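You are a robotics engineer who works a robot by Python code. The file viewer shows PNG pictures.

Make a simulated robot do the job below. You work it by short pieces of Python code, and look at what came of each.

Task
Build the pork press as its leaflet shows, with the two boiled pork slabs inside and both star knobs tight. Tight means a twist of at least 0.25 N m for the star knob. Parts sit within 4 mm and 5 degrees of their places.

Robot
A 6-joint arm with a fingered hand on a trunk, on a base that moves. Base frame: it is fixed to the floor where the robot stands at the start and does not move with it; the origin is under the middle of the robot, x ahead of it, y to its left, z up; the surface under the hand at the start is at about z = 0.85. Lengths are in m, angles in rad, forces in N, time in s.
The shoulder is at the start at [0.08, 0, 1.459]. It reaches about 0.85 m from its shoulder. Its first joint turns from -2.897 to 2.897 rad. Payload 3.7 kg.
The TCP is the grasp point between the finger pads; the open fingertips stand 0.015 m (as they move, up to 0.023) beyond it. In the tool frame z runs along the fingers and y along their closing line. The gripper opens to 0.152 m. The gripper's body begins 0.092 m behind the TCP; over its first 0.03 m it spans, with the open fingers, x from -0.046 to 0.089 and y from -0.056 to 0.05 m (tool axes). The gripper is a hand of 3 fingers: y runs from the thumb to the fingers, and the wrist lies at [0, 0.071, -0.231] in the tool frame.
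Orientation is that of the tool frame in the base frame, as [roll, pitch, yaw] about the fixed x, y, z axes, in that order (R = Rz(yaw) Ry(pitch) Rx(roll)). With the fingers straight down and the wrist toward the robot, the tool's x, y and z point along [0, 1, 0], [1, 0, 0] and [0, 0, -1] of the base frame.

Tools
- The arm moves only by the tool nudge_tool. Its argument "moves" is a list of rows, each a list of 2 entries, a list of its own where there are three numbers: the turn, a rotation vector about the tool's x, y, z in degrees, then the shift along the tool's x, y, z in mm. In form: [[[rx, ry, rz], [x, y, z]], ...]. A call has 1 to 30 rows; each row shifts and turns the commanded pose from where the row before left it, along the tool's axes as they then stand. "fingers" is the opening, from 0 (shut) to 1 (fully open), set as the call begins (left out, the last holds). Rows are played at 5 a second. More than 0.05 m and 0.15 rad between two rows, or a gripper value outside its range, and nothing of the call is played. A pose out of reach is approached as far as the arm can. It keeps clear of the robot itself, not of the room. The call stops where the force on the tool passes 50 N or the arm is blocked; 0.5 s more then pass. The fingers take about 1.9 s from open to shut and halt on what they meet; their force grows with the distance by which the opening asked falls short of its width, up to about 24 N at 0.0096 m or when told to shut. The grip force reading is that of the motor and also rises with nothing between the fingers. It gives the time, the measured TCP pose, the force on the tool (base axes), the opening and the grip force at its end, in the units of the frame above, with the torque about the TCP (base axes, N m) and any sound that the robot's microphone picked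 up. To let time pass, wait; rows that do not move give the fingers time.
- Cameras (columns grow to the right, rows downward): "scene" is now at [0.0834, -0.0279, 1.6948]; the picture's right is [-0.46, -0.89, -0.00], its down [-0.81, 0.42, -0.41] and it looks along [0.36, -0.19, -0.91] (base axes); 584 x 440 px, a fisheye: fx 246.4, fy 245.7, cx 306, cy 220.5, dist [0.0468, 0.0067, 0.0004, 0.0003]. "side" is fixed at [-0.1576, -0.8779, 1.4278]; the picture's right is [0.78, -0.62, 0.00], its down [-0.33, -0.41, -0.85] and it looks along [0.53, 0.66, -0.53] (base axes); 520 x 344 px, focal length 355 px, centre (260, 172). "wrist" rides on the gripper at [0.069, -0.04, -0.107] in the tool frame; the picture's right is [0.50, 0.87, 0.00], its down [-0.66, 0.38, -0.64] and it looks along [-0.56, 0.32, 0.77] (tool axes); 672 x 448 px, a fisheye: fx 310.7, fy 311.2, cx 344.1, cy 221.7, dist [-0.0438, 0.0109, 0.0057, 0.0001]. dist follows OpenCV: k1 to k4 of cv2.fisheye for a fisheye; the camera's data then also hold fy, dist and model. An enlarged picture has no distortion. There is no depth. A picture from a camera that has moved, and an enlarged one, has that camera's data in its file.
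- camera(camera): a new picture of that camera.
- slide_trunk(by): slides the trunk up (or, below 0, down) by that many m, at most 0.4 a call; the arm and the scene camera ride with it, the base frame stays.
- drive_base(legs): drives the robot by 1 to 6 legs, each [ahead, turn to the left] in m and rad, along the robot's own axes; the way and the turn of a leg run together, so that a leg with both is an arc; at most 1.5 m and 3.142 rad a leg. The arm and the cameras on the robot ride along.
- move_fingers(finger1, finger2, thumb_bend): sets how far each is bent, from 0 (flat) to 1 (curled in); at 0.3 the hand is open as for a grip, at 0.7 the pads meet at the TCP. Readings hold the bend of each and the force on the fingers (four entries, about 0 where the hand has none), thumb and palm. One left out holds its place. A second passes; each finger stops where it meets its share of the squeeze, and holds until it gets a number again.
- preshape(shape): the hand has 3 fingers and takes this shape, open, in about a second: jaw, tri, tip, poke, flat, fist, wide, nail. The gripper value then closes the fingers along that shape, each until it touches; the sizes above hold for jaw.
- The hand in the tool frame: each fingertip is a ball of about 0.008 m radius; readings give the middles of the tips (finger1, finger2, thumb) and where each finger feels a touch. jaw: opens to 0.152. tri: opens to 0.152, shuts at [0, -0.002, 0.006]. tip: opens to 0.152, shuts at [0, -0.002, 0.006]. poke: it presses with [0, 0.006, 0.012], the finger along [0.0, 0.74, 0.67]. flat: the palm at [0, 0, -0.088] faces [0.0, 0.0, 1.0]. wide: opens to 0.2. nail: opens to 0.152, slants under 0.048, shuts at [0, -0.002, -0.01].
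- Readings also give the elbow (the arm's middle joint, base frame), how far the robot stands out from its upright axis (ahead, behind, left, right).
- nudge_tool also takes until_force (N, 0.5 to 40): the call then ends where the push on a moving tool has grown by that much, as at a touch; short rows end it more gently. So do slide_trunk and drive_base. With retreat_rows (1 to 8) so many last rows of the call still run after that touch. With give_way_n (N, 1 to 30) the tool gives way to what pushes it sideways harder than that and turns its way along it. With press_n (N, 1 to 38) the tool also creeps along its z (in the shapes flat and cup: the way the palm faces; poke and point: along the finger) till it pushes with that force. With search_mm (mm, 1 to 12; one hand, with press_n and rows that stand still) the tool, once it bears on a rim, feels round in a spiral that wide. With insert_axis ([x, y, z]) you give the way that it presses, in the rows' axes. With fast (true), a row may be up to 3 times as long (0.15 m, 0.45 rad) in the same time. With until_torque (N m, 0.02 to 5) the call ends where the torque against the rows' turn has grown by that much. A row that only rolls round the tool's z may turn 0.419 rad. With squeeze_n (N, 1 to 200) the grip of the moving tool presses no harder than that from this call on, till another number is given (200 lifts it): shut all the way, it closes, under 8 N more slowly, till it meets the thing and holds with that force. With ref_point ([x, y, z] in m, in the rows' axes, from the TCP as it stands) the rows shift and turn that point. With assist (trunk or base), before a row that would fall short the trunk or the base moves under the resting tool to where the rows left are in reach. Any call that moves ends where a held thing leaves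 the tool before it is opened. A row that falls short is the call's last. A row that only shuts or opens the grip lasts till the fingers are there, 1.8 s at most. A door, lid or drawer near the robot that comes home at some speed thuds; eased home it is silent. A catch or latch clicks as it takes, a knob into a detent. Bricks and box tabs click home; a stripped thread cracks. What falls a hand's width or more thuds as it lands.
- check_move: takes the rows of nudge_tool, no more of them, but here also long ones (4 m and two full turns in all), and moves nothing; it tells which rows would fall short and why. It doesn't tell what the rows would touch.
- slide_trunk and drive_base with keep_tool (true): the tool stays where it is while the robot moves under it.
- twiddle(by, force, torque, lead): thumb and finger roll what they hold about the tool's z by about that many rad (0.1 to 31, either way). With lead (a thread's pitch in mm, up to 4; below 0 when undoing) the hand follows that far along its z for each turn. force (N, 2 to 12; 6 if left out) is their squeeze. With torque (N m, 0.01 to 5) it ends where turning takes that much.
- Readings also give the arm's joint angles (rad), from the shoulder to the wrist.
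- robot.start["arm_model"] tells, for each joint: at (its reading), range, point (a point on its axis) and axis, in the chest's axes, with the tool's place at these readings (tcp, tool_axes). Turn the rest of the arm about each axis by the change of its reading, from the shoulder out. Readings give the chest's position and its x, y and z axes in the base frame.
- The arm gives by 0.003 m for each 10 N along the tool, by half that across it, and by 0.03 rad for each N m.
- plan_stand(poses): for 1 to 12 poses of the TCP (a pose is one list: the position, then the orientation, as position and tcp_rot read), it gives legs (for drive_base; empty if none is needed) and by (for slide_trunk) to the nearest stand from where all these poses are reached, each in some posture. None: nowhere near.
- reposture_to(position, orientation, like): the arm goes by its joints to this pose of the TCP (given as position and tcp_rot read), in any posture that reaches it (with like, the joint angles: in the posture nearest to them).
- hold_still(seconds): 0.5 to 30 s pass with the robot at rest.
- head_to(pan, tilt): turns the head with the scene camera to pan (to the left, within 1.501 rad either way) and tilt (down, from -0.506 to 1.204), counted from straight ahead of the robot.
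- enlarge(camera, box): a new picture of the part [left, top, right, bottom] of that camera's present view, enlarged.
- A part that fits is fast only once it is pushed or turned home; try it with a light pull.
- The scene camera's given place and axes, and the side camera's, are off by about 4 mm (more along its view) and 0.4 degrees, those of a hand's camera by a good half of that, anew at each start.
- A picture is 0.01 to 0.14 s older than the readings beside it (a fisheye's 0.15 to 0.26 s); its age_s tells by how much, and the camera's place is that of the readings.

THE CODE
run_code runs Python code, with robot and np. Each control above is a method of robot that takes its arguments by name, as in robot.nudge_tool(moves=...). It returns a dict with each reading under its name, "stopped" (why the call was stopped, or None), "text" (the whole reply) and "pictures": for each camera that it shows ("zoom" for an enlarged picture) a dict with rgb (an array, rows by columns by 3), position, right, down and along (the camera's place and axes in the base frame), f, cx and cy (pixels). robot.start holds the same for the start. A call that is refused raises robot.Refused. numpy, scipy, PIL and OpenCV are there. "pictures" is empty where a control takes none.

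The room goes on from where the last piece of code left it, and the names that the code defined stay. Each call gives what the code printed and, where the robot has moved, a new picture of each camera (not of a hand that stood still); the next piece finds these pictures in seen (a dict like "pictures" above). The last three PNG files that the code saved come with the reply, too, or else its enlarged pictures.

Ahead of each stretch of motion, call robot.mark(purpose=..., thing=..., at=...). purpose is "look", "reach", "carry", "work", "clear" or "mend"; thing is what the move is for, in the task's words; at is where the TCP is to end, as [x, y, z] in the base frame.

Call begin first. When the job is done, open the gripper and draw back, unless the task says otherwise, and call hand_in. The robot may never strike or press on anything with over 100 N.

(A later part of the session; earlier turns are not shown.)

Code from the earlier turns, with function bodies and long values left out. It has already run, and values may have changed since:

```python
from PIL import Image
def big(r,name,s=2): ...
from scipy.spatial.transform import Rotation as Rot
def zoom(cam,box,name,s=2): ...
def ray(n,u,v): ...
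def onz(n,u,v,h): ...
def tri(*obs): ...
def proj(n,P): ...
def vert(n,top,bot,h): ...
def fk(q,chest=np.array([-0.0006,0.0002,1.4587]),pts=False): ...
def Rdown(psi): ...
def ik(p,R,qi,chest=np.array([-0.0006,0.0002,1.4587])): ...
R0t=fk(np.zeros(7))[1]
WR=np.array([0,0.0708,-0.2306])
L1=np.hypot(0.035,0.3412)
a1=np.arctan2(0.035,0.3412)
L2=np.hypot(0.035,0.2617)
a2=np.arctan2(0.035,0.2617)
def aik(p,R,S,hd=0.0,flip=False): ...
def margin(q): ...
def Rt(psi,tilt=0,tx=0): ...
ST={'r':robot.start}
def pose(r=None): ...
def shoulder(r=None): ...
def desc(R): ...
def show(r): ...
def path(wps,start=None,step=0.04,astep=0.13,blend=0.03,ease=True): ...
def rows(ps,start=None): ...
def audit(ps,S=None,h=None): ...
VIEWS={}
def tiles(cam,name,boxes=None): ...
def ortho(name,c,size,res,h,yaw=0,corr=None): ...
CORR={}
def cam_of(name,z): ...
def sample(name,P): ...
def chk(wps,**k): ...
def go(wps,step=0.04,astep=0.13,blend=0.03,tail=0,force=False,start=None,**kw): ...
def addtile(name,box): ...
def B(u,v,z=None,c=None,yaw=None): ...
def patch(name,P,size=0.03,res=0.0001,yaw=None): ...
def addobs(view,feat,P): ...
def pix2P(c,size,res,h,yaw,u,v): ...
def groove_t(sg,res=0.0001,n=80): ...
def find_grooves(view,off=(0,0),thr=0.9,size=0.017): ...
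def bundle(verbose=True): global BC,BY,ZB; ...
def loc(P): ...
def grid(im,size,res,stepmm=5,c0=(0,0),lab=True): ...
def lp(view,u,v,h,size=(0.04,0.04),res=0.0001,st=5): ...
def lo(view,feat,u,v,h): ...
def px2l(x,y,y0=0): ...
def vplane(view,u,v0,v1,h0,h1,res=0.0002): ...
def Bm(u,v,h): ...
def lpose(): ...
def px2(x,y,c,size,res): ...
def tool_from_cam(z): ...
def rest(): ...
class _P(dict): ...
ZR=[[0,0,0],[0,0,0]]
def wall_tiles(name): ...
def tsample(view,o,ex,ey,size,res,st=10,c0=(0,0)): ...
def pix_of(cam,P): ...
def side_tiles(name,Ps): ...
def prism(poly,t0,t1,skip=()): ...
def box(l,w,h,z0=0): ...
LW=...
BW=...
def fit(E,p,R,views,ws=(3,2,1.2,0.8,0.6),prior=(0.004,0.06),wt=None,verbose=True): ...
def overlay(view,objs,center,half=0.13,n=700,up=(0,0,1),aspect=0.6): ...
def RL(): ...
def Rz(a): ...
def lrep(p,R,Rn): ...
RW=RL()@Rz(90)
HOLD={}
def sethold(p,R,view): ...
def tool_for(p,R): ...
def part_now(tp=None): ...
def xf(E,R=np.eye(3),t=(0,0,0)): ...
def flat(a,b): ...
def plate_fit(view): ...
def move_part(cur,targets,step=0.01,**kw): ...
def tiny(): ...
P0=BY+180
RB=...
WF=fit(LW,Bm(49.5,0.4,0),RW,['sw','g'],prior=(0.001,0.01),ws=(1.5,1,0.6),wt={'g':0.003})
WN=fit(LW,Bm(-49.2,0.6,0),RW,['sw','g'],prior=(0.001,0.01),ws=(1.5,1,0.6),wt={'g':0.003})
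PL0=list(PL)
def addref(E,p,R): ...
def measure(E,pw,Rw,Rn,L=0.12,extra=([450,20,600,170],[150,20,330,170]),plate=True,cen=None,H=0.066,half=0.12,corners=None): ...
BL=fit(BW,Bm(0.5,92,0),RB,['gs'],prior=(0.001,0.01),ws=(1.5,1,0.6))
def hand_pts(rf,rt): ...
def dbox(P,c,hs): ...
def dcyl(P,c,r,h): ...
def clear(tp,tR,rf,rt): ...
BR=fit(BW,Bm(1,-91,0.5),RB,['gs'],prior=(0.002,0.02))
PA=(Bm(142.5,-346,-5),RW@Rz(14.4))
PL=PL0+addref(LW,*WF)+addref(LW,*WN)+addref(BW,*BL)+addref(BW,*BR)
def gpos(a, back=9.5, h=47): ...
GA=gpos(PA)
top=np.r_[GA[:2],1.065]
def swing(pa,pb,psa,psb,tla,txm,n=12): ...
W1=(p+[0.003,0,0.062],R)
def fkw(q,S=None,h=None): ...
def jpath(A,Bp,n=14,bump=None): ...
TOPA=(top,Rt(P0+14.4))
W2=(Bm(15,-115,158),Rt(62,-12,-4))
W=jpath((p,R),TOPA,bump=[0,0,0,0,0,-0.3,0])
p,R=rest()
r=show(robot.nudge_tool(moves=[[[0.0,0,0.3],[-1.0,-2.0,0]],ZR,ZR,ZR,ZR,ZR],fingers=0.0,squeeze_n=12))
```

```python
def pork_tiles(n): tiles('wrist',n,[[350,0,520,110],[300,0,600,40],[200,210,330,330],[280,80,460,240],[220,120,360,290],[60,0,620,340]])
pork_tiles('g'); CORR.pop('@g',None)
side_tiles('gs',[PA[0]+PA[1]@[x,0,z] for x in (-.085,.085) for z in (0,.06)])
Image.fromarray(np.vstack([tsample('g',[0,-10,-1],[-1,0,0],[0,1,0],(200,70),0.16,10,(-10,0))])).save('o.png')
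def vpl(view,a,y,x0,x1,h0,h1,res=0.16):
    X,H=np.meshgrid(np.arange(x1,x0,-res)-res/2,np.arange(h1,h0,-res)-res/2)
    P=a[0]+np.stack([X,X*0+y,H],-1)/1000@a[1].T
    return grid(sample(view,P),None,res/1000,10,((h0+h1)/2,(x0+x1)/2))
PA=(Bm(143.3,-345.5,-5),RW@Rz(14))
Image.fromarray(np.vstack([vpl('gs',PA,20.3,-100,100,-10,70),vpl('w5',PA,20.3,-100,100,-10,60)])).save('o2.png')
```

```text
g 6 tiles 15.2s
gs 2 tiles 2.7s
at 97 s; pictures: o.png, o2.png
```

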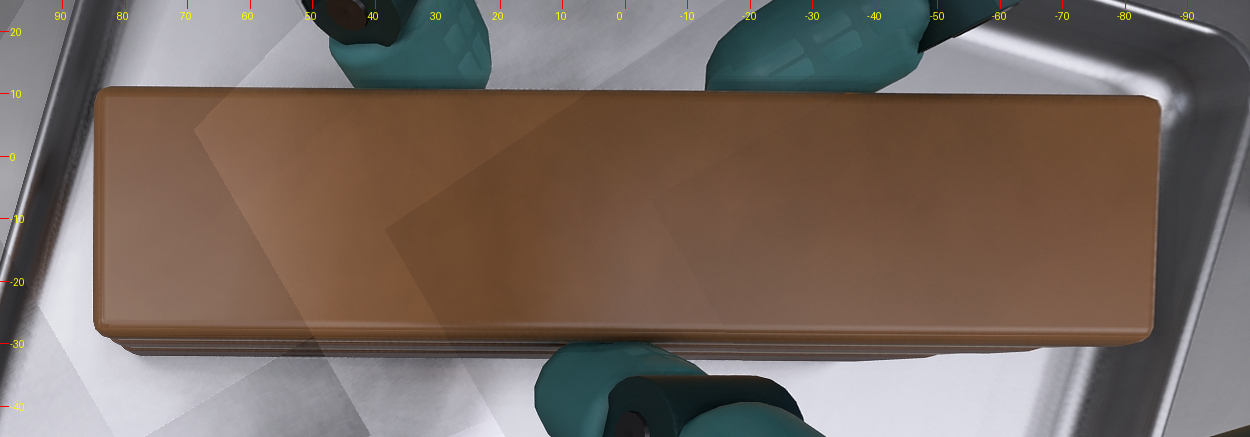

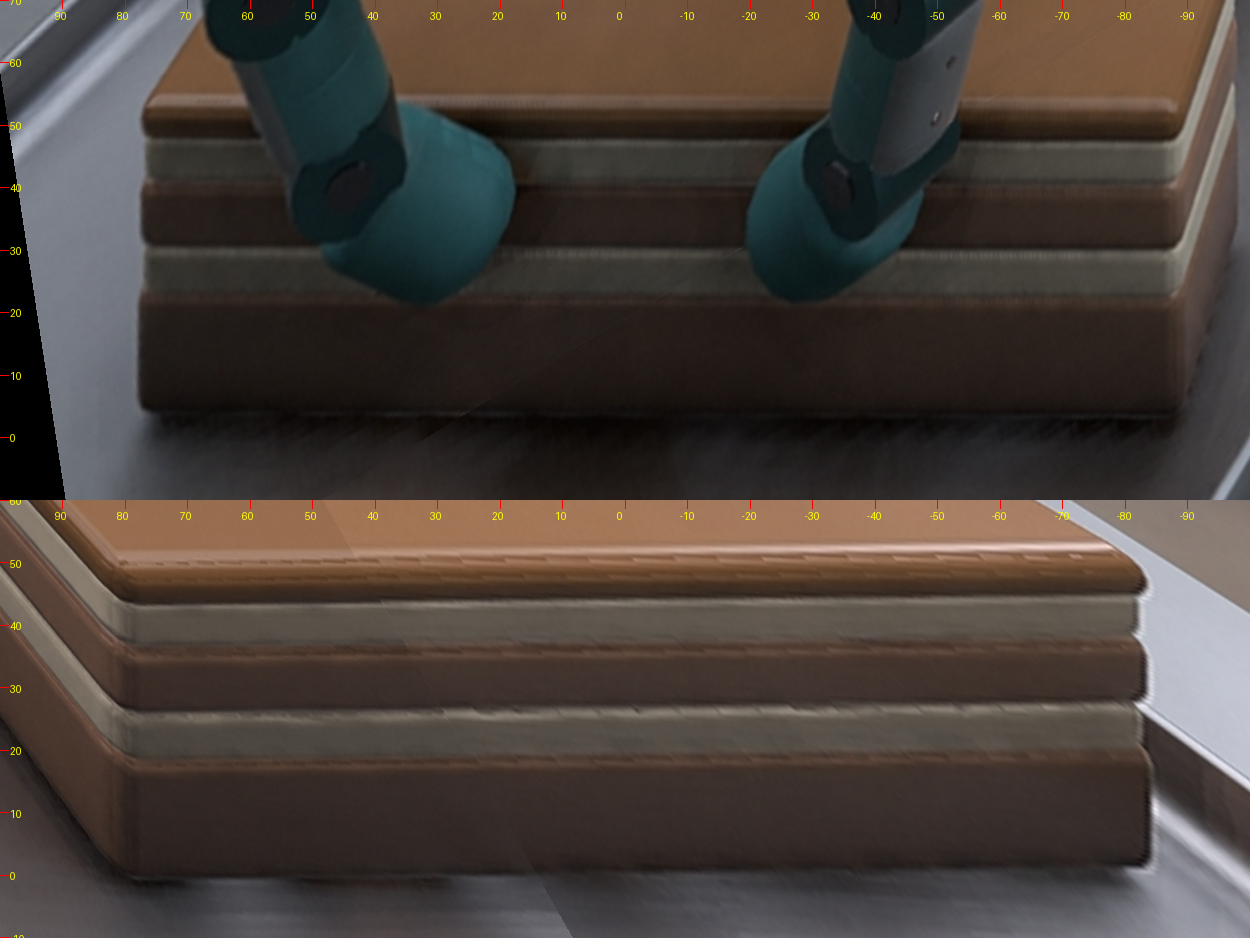

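```python
robot.mark(purpose='carry',thing='boiled pork slab',at=Bm(13,0,83).tolist())
r=show(robot.slide_trunk(by=0.168)); tp,tR=rest()
PK=box(166.5,40.5,51)
pork_tiles('g'); CORR.pop('@g',None)
Image.fromarray(np.vstack([tsample('g',[0,-10,-3],[-1,0,0],[0,1,0],(200,70),0.16,10,(-10,0))])).save('o.png')
```

```text
t 99.7 stop None p [ 0.4849 -0.5474  1.068 ] psi -173.37 tilt [ 0.32 -0.   -0.  ] F [-0.2, 0.5, -3.9] T [0.03, 0.04, -0.02] gap 0.0525 grip 11.7
   q [1.042, 0.979, 0.0, 0.668, 0.668, -1.419, 1.873] chest [0.0908, -0.0379, 1.4752] ff [5.7, 7.9, 0.1, 0.0, 13.7, 0.0] tips [[0.0288, 0.0167, 0.0037], [-0.0265, 0.0146, 0.0055], [-0.0009, -0.0365, 0.0061]]
   rest local [ 135.5 -348.   209.1] dpsi 13.87 tilt [ 0.24 -0.1  -0.  ]
g 6 tiles 14.5s
at 100 s; pictures: scene, wrist, side, o.png
```

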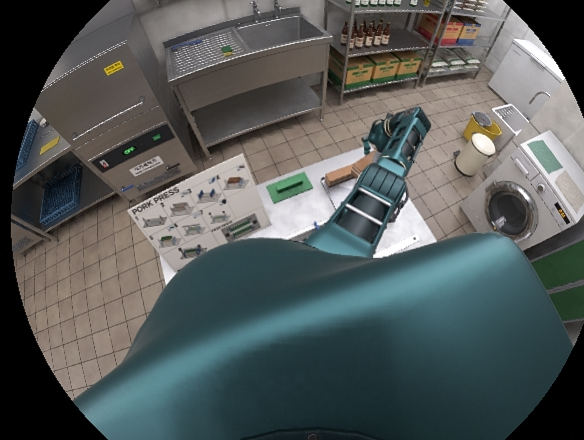

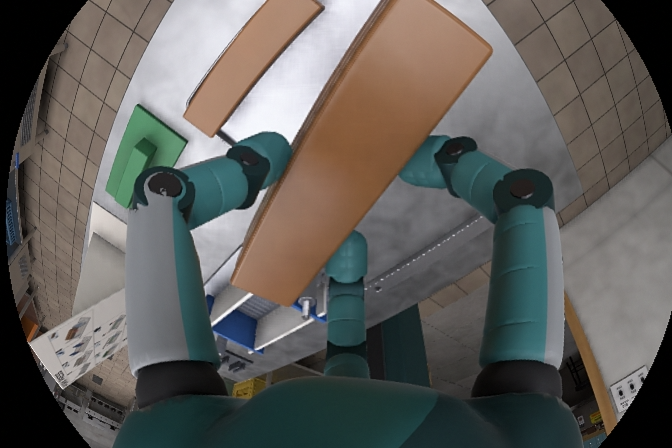

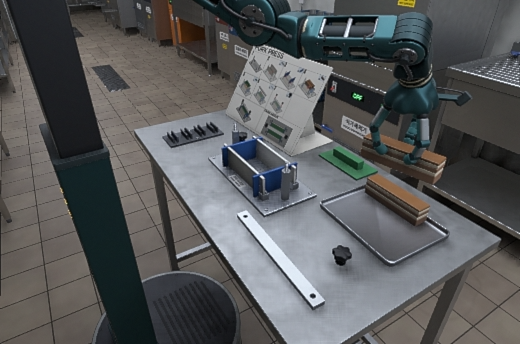

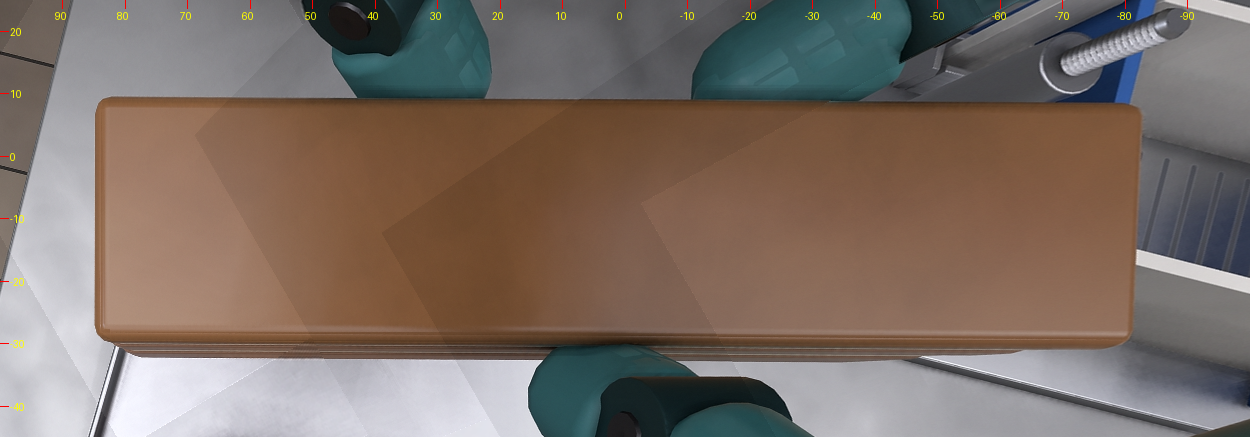

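```python
HOLD['p']=np.array([1.0,-10.2,48])/1000; HOLD['R']=Rz(0.35)@np.diag([-1.,1,-1])
wp=[tool_for(Bm(75,-150,135),RW@Rz(5)),tool_for(Bm(27,-5,105),RW),tool_for(Bm(22.8,0.4,74),RW)]
r=go(wp,blend=0.02,start=ST['rest']); pw,Rw=part_now(); lrep(pw,Rw,RW)
def pork_measure():
    pork_tiles('g'); [addtile('g',b) for b in ([450,20,600,170],[150,20,330,170],[330,220,440,330])]; CORR.pop('@g',None)
    pw,Rw=part_now(ST['rest']); c0,Rc0=cam_of('g',VIEWS['g']['tiles'][0]); plate_fit('g'); c1,Rc1=cam_of('g',VIEWS['g']['tiles'][0]); D=Rc1@Rc0.T; a=(c1+D@(pw-c0),D@Rw); lrep(*a,RW)
    side_tiles('gs',[pw+Rw@[x,0,z] for x in (-.1,.1) for z in (-0.04,.06)])
    ob=[(PK,*a)]
    Image.fromarray(np.hstack([overlay('g',ob,a[0]+[0,0,0.03],0.15,750,up=(-1,0,0),aspect=0.7),overlay('gs',ob,a[0]+[0,0,0.01],0.1,750,aspect=0.7)])).save('o.png'); return a
pw,Rw=pork_measure()
```

```text
t 102.6 stop None p [ 0.407  -0.1873  0.9813] psi 173.46 tilt [0.03 0.23 0.  ] F [-0.1, 0.8, -4.5] T [0.02, 0.03, 0.01] gap 0.0526 grip 12.4
   q [0.593, -0.213, 0.0, 2.224, 0.353, -1.401, 2.627] chest [0.0904, -0.0366, 1.4736] ff [5.8, 7.7, 0.0, 0.0, 13.6, 0.1] tips [[0.0284, 0.0165, 0.0031], [-0.0265, 0.0146, 0.0055], [-0.0004, -0.0351, 0.0057]]
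   err mm [-1.5 -0.8  1.8] deg [-0.23 -0.01  0.44] rows 12
   rest local [ 11.   -0.3 125.1] dpsi 0.72 tilt [-0.11  0.16 -0.  ]
   part local [21.2 -1.3 77. ] rot about u,v,z [-0.16  0.11  0.37]
g 6 tiles 14.0s
   fit {'g': (296, 0.15)}
   part local [-0.7 -0.5  1.7] rot about u,v,z [-0.25 -0.73 -0.17]
   part local [22.9 -1.  75. ] rot about u,v,z [0.09 0.84 0.54]
gs 2 tiles 1.6s
at 103 s; pictures: scene, wrist, side, o.png
```

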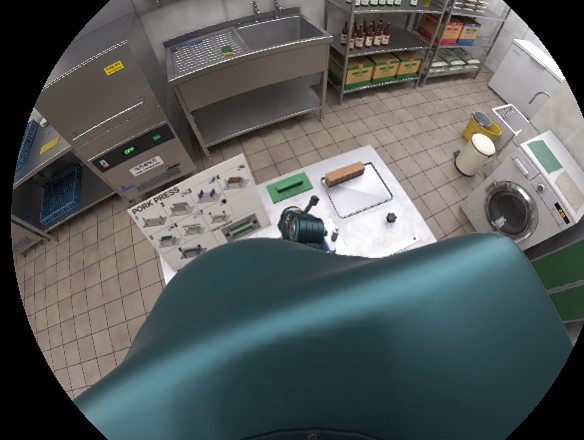

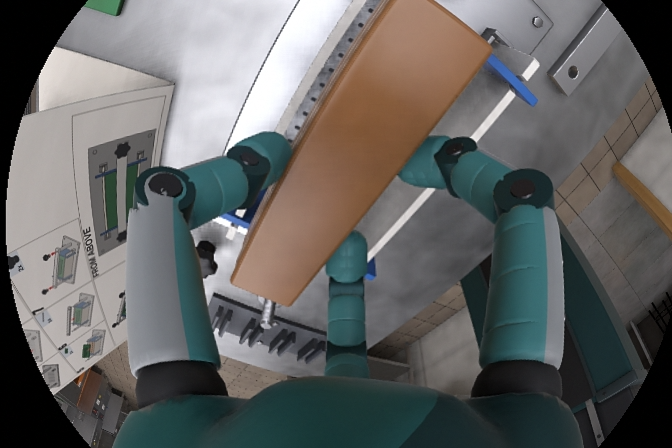

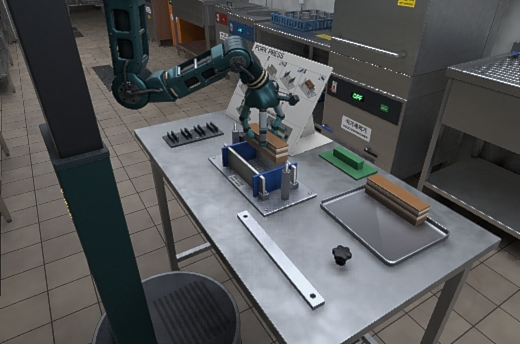

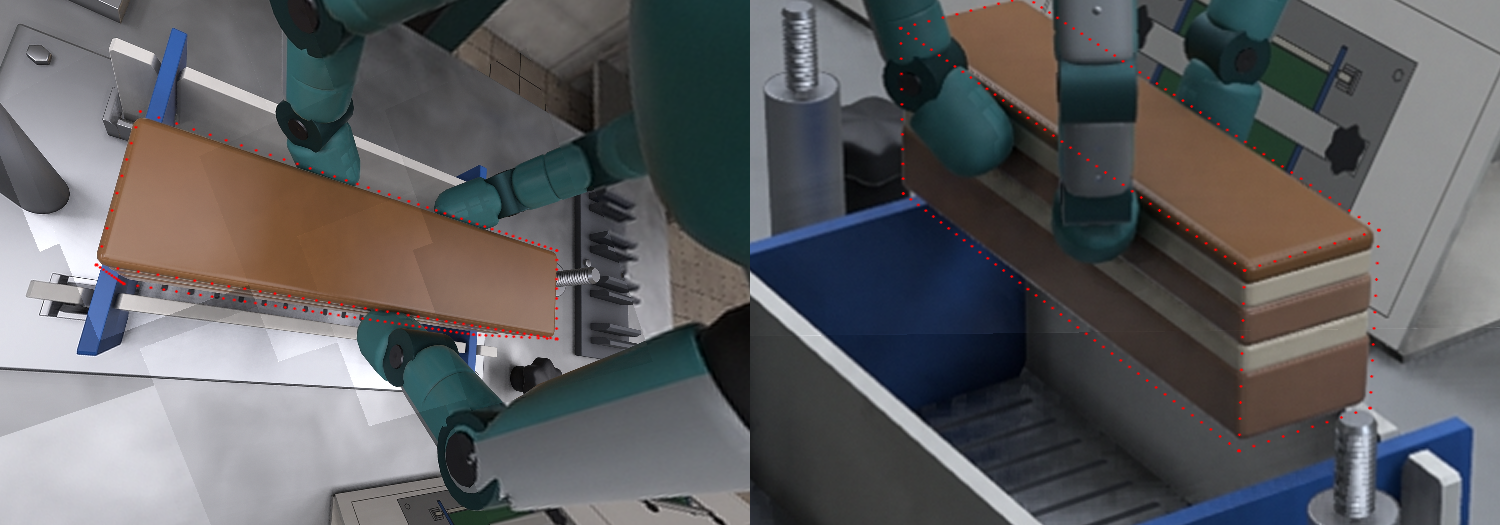

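```python
pw,Rw=(Bm(22.6,-1,75.5),RW@Rz(0.45))
r=move_part((pw,Rw),[(Bm(22.8,0,70),RW@Rz(0.1)),(Bm(22.8,0,35),RW@Rz(0.1))],step=0.012,astep=0.05,until_force=4)
pw,Rw=part_now(); lrep(pw,Rw,RW)
pw,Rw=pork_measure()
```

```text
t 105.0 stop stopped in row 5: the force on the tool changed by as much as was asked; the commanded pose now lies on the row's line, as far along as the tool got p [ 0.4076 -0.1843  0.9411] psi 172.88 tilt [-0.09  0.17 -0.  ] F [-0.3, -0.4, -3.7] T [0.05, 0.07, -0.02] gap 0.0529 grip 11.2
   q [0.583, -0.244, 0.0, 2.093, 0.354, -1.244, 2.588] chest [0.0906, -0.0367, 1.4735] ff [6.1, 8.5, 0.0, 0.0, 14.7, 0.1] tips [[0.0284, 0.0165, 0.0031], [-0.0265, 0.0146, 0.0055], [-0.0004, -0.0351, 0.0057]]
   err mm [ 0.6  2.6 -1. ] deg [-0.01 -0.01 -0.16] rows 5
   rest local [12.   1.6 83.7] dpsi 0.16 tilt [-0.13  0.18 -0.  ]
   part local [22.1  0.5 35.7] rot about u,v,z [-0.18  0.13 -0.19]
g 6 tiles 12.7s
   fit {'g': (370, 0.11)}
   part local [-0.3 -0.8  0.4] rot about u,v,z [-0.24 -0.12 -0.16]
   part local [22.4  1.2 35.3] rot about u,v,z [ 0.06  0.25 -0.03]
gs 2 tiles 2.6s
at 105 s; pictures: scene, wrist, side, o.png
```

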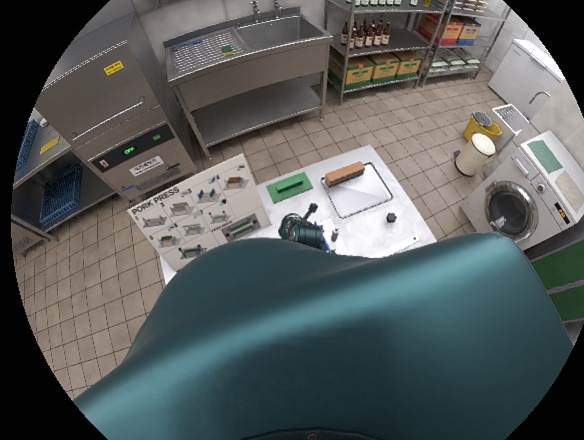

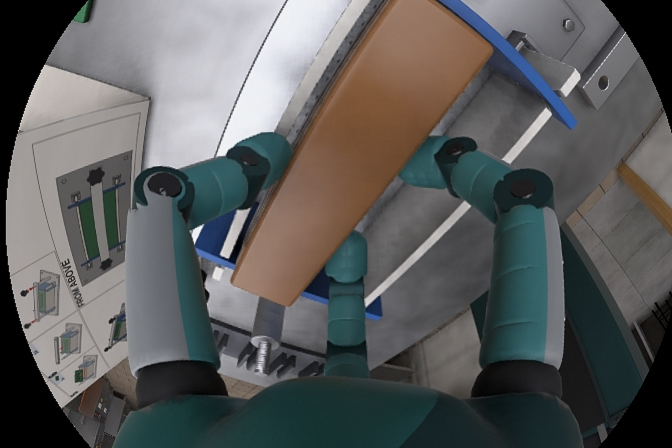

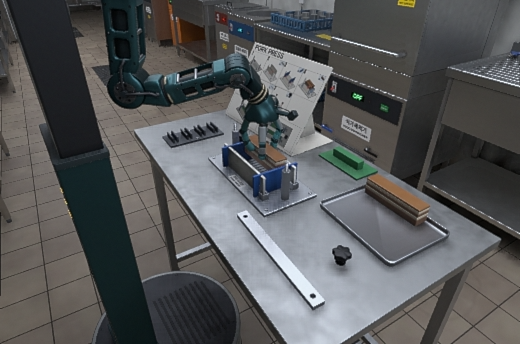

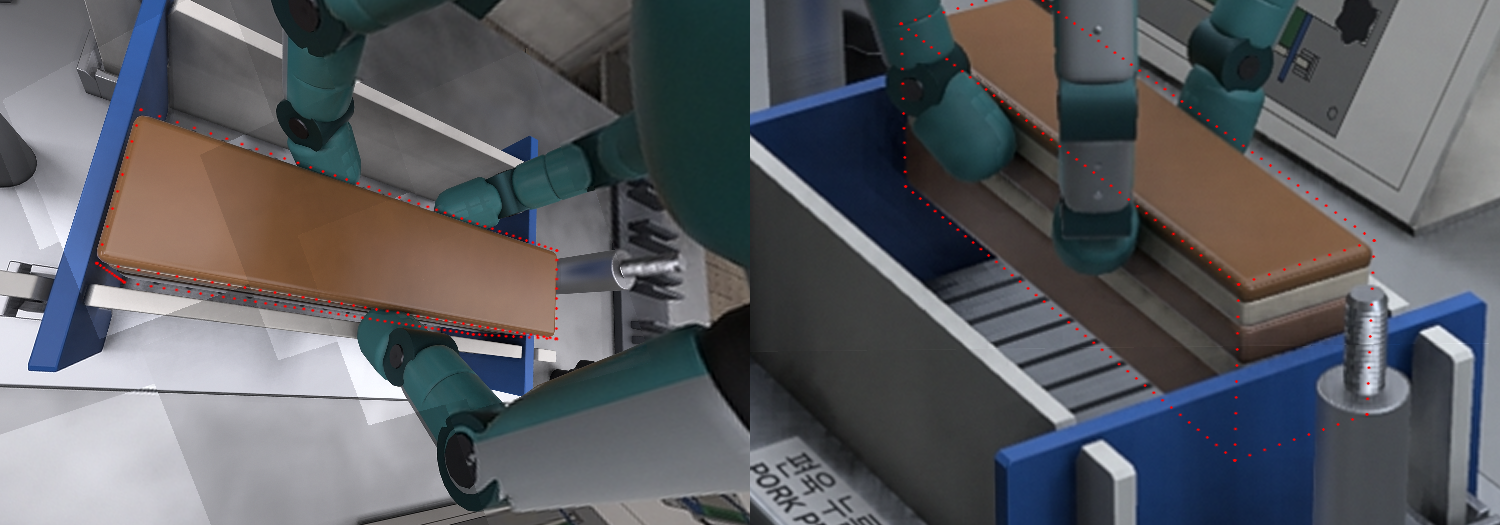

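```python
robot.mark(purpose='clear',thing='boiled pork slab',at=Bm(12,0,150).tolist())
r=show(robot.nudge_tool(moves=[[[0,0,0],[0,0,-0.8]],ZR,ZR],fingers=0.5)); rest()
def mould_look(hh=50):
    pork_tiles('g'); [addtile('g',b) for b in ([450,20,600,170],[150,20,330,170],[330,220,440,330])]; plate_fit('g')
    Image.fromarray(lp('g',0,0,hh,(0.13,0.22),0.0002,10)).save('o.png')
mould_look()
```

```text
t 106.8 stop None p [ 0.4079 -0.1854  0.9426] psi 172.88 tilt [0.03 0.29 0.  ] F [-0.1, -0.2, 0.4] T [-0.03, -0.03, -0.06] gap 0.0748 grip 0.0
   q [0.581, -0.243, 0.0, 2.093, 0.354, -1.244, 2.588] chest [0.0899, -0.0362, 1.4736] ff [0.0, 0.0, 0.0, 0.0, 0.0, 0.1] tips [[0.0402, 0.0227, 0.0061], [-0.0388, 0.023, 0.0057], [-0.0004, -0.0465, 0.006]]
   rest local [ 9.6  2.3 85. ] dpsi 0.30 tilt [-0.11  0.21 -0.  ]
g 6 tiles 13.0s
   fit {'g': (407, 0.18)}
   part local [-1.8  0.4  2.1] rot about u,v,z [ 0.08  0.65 -0.11]
at 107 s; pictures: scene, wrist, side, o.png
```

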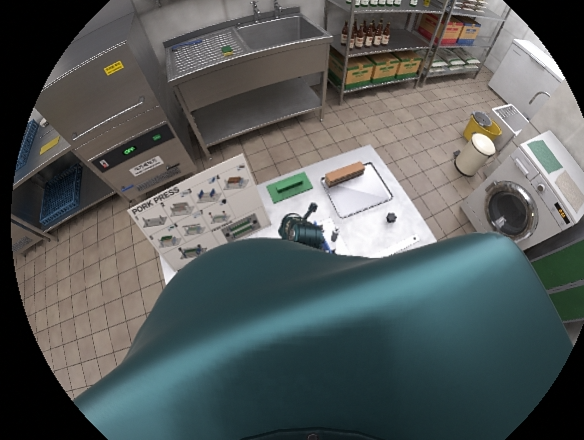

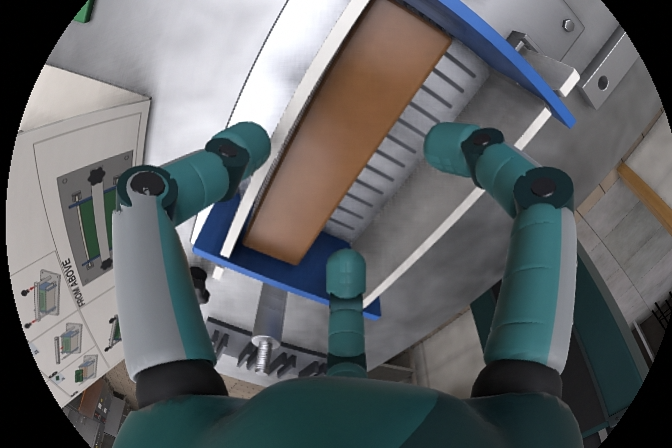

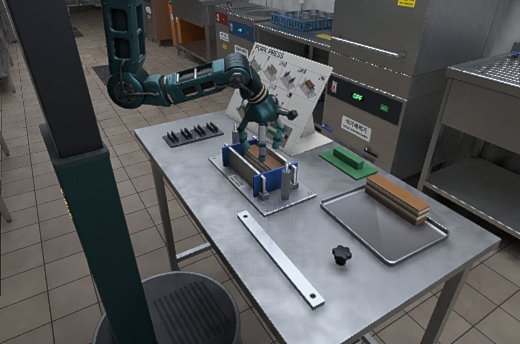

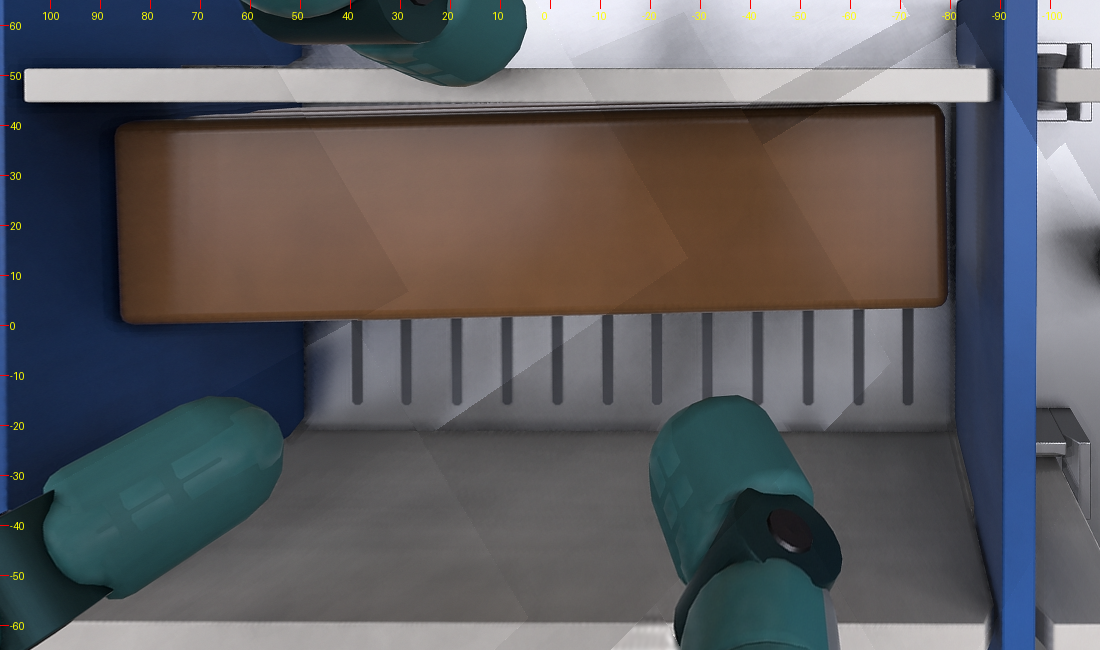

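```python
tiles('side','sw',[[x,y,x+86,y+57] for x,y in [(205,115),(235,135),(215,165),(260,165)]])
def refit_walls(views,wt=None):
    global WF,WN,BL,BR,PL
    k=dict(prior=(0.0007,0.005),ws=(1.2,0.8,0.6),wt=wt)
    WF=fit(LW,*WF,views,**k); lrep(*WF,RW); WN=fit(LW,*WN,views,**k); lrep(*WN,RW); BL=fit(BW,*BL,views,**k); lrep(*BL,RB); BR=fit(BW,*BR,views,**k); lrep(*BR,RB)
    PL=PL0+addref(LW,*WF)+addref(LW,*WN)+addref(BW,*BL)+addref(BW,*BR)
def plate_fit(view,n=3):
    CORR.pop('@'+view,None); p0=Bm(0,0,0); a=(p0,RL())
    for i in range(n): a=fit(PL,*a,[view],ws=(2.5,1.5,1,0.6) if i==0 else (1.5,1,0.6),prior=(0.001,0.004),verbose=i==n-1)
    p,R=a; lrep(p,R,RL())
    c,Rc=cam_of(view,VIEWS[view]['tiles'][0]); D=RL()@R.T; c2=p0+D@(c-p); CORR['@'+view]=np.r_[Rc.T@(c2-c),Rot.from_matrix(Rc.T@D@Rc).as_rotvec()]
plate_fit('w5'); refit_walls(['sw','w5']); plate_fit('g')
Image.fromarray(np.vstack([lp('g',20,0,49.5,(0.08,0.22),0.00016,5),lp('sw',20,0,49.5,(0.08,0.22),0.00016,5)])).save('o.png')
Image.fromarray(overlay('g',[(PL,Bm(0,0,0),RL())],Bm(0,-20,50),0.16,1200,up=(-1,0,0),aspect=0.6)).save('o2.png')
```

```text
sw 4 tiles 5.2s
   fit {'w5': (824, 0.17)}
   part local [-0.6  0.8  0.4] rot about u,v,z [ 0.54 -0.3   0.08]
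   fit {'sw': (117, 0.2), 'w5': (148, 0.05)}
   part local [49.3 -0.1  0.4] rot about u,v,z [-0.41  0.39 -0.13]
   fit {'sw': (135, 0.09), 'w5': (107, 0.14)}
   part local [-49.1   0.8   0.6] rot about u,v,z [-0.09 -0.23 -0.09]
   fit {'sw': (77, 0.17), 'w5': (92, 0.06)}
   part local [-0.3 90.5  1.1] rot about u,v,z [-0.   -0.01 -0.5 ]
   fit {'sw': (94, 0.12), 'w5': (100, 0.08)}
   part local [ -0.5 -91.   -0.1] rot about u,v,z [-0.46  0.03 -0.15]
   fit {'g': (496, 0.16)}
   part local [-2.1  0.6  1.8] rot about u,v,z [ 0.26 -0.38 -0.01]
at 107 s; pictures: o.png, o2.png
```

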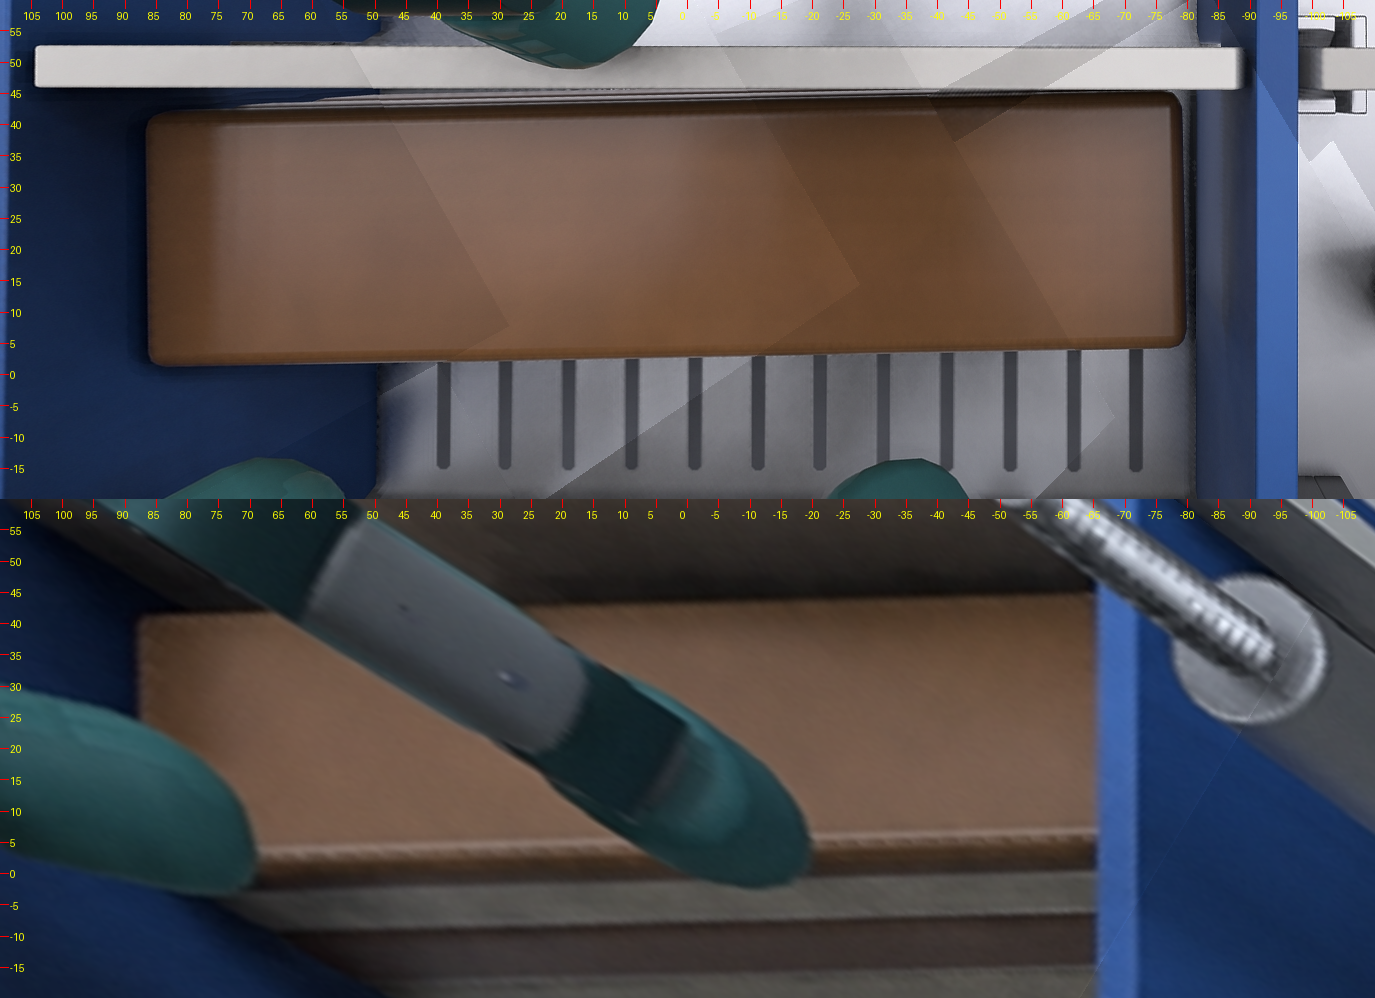

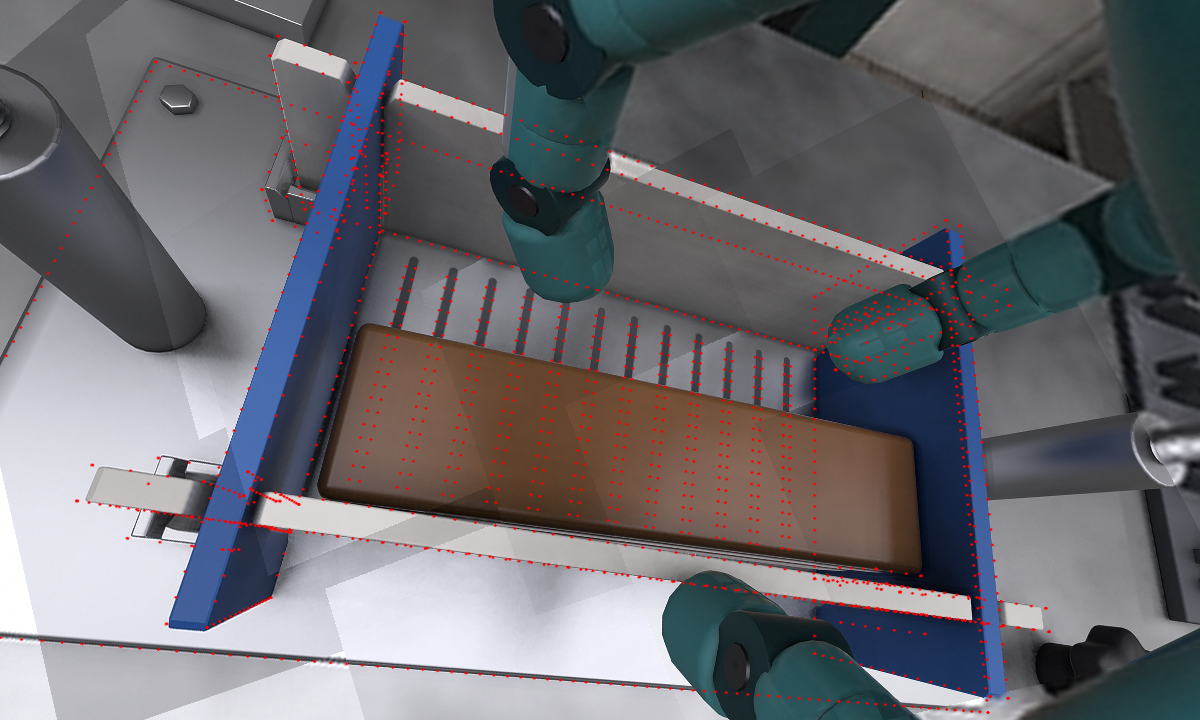

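```python
robot.mark(purpose='mend',thing='boiled pork slab',at=Bm(46,0,65).tolist())
p,R=ST['rest']
r=go([(Bm(44.3,3,85),R),(Bm(44.3,3,72),R)],start=(p,R),step=0.02,blend=0.008); p,R=rest()
r=go([(p+[0,0,-0.014],R)],start=(p,R),step=0.003,until_force=6); p,R=rest(); print(r.get('touch'))
```

```text
t 107.9 stop None p [ 0.4408 -0.1874  0.931 ] psi 172.88 tilt [-0.09  0.29 -0.  ] F [0.8, -0.6, 0.4] T [0.01, 0.03, 0.0] gap 0.0748 grip 0.1
   q [0.506, -0.162, 0.0, 1.981, 0.312, -1.194, 2.651] chest [0.0906, -0.0367, 1.4728] ff [0.0, 0.1, 0.0, 0.0, 0.0, 0.0] tips [[0.0402, 0.0227, 0.0061], [-0.0388, 0.023, 0.0057], [-0.0004, -0.0465, 0.006]]
   err mm [0.7 1.5 1.5] deg [-0.08 -0.01 -0.09] rows 4
   rest local [43.5  3.8 73.7] dpsi 0.15 tilt [-0.11  0.18 -0.  ]
t 109.4 stop stopped in row 5: the force on the tool changed by as much as was asked; the commanded pose now lies on the row's line, as far along as the tool got p [ 0.44   -0.1884  0.9249] psi 172.88 tilt [-0.09  0.06 -0.  ] F [-0.1, -0.4, 3.3] T [0.1, 0.04, -0.02] gap 0.0751 grip 0.0
   q [0.51, -0.162, 0.0, 1.957, 0.319, -1.173, 2.641] chest [0.0903, -0.0367, 1.4728] ff [0.1, 2.7, 0.0, 0.0, 0.0, 0.0] tips [[0.0402, 0.0227, 0.0061], [-0.0398, 0.023, 0.0061], [-0.0004, -0.0465, 0.006]]
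   err mm [ 0.6 -0.4  7.6] deg [ 0.12 -0.04  0.06] rows 6
   rest local [44.2  3.5 67.5] dpsi 0.22 tilt [-0.17  0.07 -0.  ]
[None, [-0.0406, 0.0227, 0.0159], None]
at 109 s; pictures: scene, wrist, side
```

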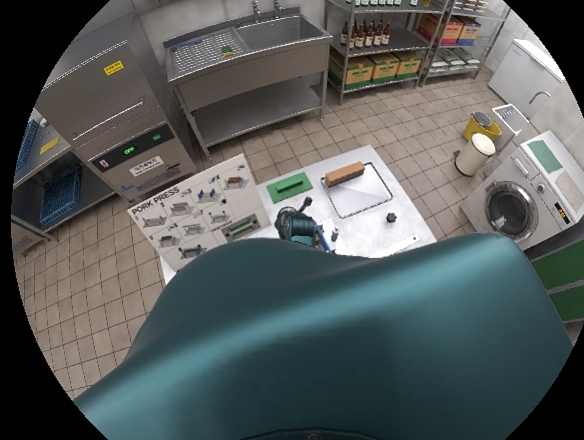

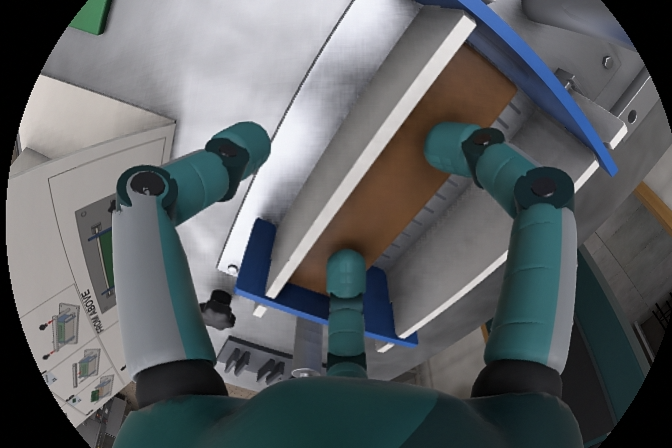

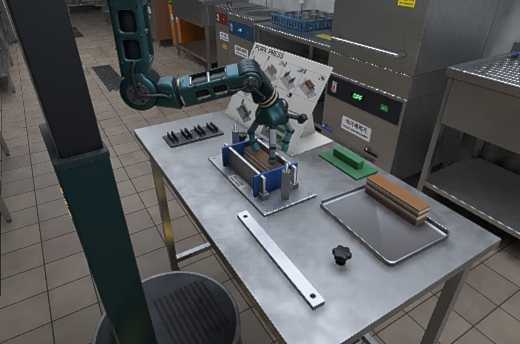

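```python
r=show(robot.nudge_tool(moves=[ZR,ZR,[[0,0,0],[1.5,0,0]],[[0,0,0],[1.5,0,0]],[[0,0,0],[1.5,0,0]],ZR],press_n=10)); rest()
pork_tiles('g'); [addtile('g',b) for b in ([450,20,600,170],[150,20,330,170],[330,220,440,330])]; plate_fit('g')
side_tiles('gs',[Bm(23,v,h) for v in (-90,90) for h in (40,66)])
Image.fromarray(np.vstack([lp('g',20,0,49.5,(0.07,0.22),0.00018,5),lp('gs',20,0,49.5,(0.07,0.22),0.00018,5)])).save('o.png')
```

```text
t 111.1 stop None p [ 0.4418 -0.1912  0.924 ] psi 172.83 tilt [-0.03 -0.06  0.  ] F [0.8, 2.1, 9.3] T [0.28, 0.23, -0.01] gap 0.0754 grip 0.0
   q [0.524, -0.15, 0.0, 1.939, 0.33, -1.175, 2.628] chest [0.089, -0.036, 1.4753] ff [3.1, 7.9, 0.0, 0.0, 0.0, 0.0] tips [[0.0388, 0.0225, 0.0061], [-0.0421, 0.0236, 0.007], [-0.0004, -0.0465, 0.006]]
   rest local [46.   0.1 66.9] dpsi 0.13 tilt [-0.15 -0.15  0.  ]
g 6 tiles 13.4s
   fit {'g': (576, 0.2)}
   part local [-0.9  1.1  2. ] rot about u,v,z [ 0.27  0.01 -0.11]
gs 1 tiles 1.0s
at 111 s; pictures: scene, wrist, side, o.png
```

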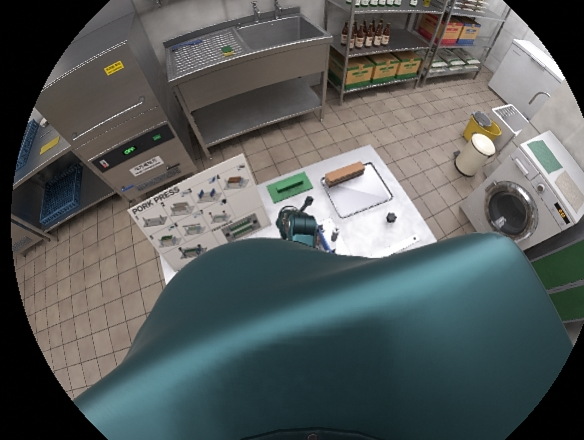

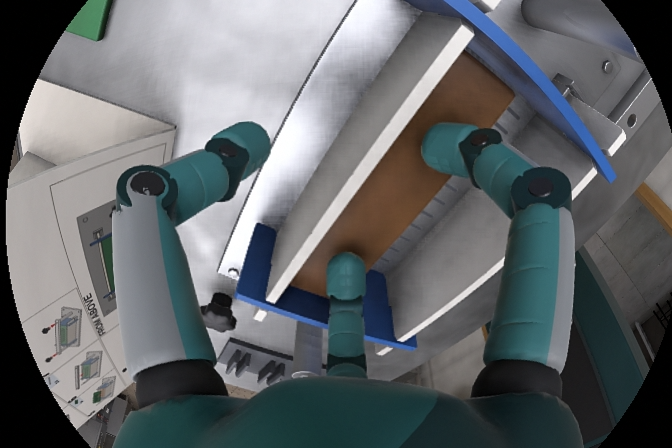

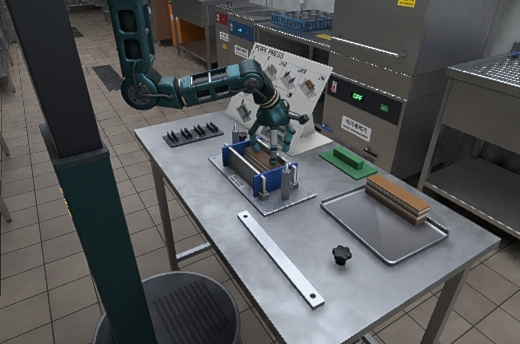

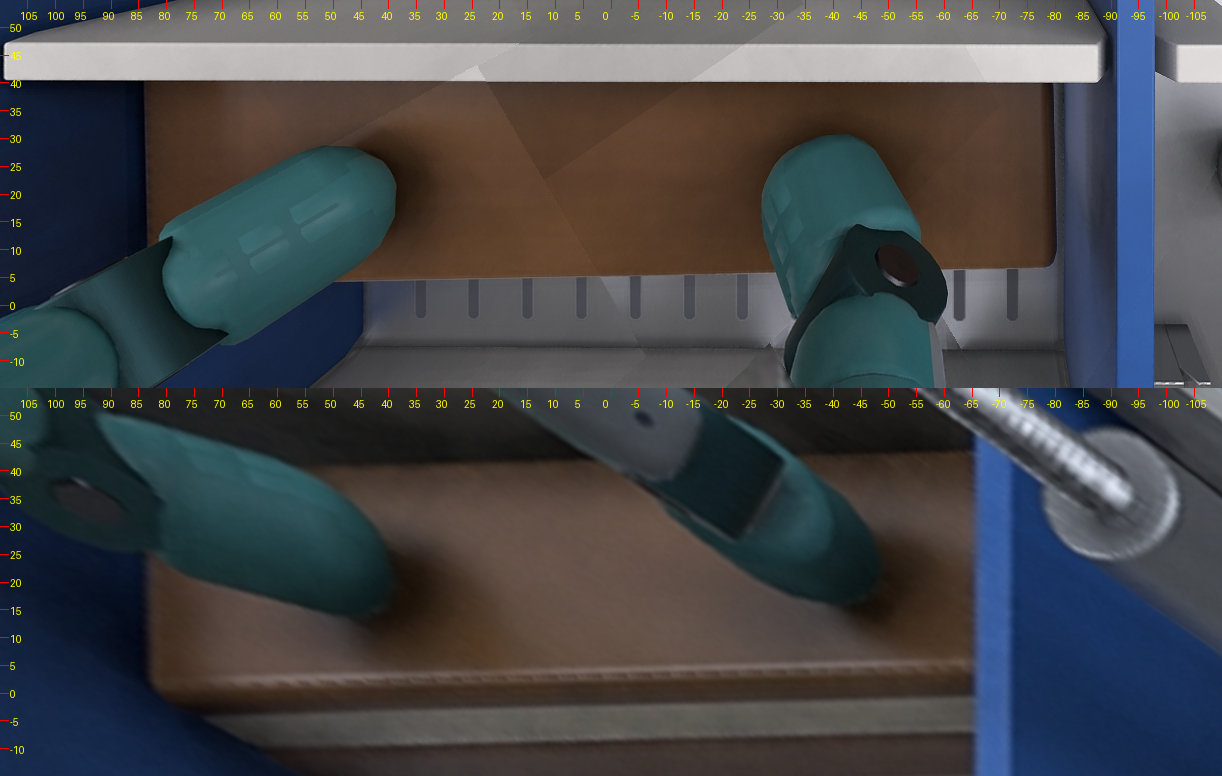

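```python
r=show(robot.nudge_tool(moves=[[[0,0,0],[1.3,0,0]],[[0,0,0],[1.3,0,0]],ZR,ZR],press_n=10)); rest(); print(r.get('mean force'))
pork_tiles('g'); [addtile('g',b) for b in ([450,20,600,170],[150,20,330,170],[330,220,440,330])]; plate_fit('g')
side_tiles('gs',[Bm(23,v,h) for v in (-90,90) for h in (40,66)])
Image.fromarray(np.vstack([lp('g',20,0,49.5,(0.07,0.22),0.00018,5),lp('gs',20,0,49.5,(0.07,0.22),0.00018,5)])).save('o.png')
```

```text
t 112.4 stop None p [ 0.4419 -0.1954  0.9238] psi 172.83 tilt [-0.03 -0.    0.  ] F [0.8, 2.1, 9.5] T [0.18, 0.21, -0.03] gap 0.0758 grip 0.1
   q [0.534, -0.147, 0.0, 1.937, 0.335, -1.176, 2.618] chest [0.0891, -0.0361, 1.4753] ff [3.4, 5.9, 0.1, 0.0, 0.0, 0.1] tips [[0.0408, 0.0249, 0.0058], [-0.0399, 0.0232, 0.0059], [-0.0004, -0.0465, 0.006]]
   rest local [44.2 -4.  65.9] dpsi 0.25 tilt [-0.12 -0.09  0.  ]
[0.08, 2.94, 9.34]
g 6 tiles 13.8s
   fit {'g': (578, 0.17)}
   part local [-2.  -0.3  1.2] rot about u,v,z [ 0.12 -0.13  0.16]
gs 1 tiles 1.0s
at 112 s; pictures: scene, wrist, side, o.png
```

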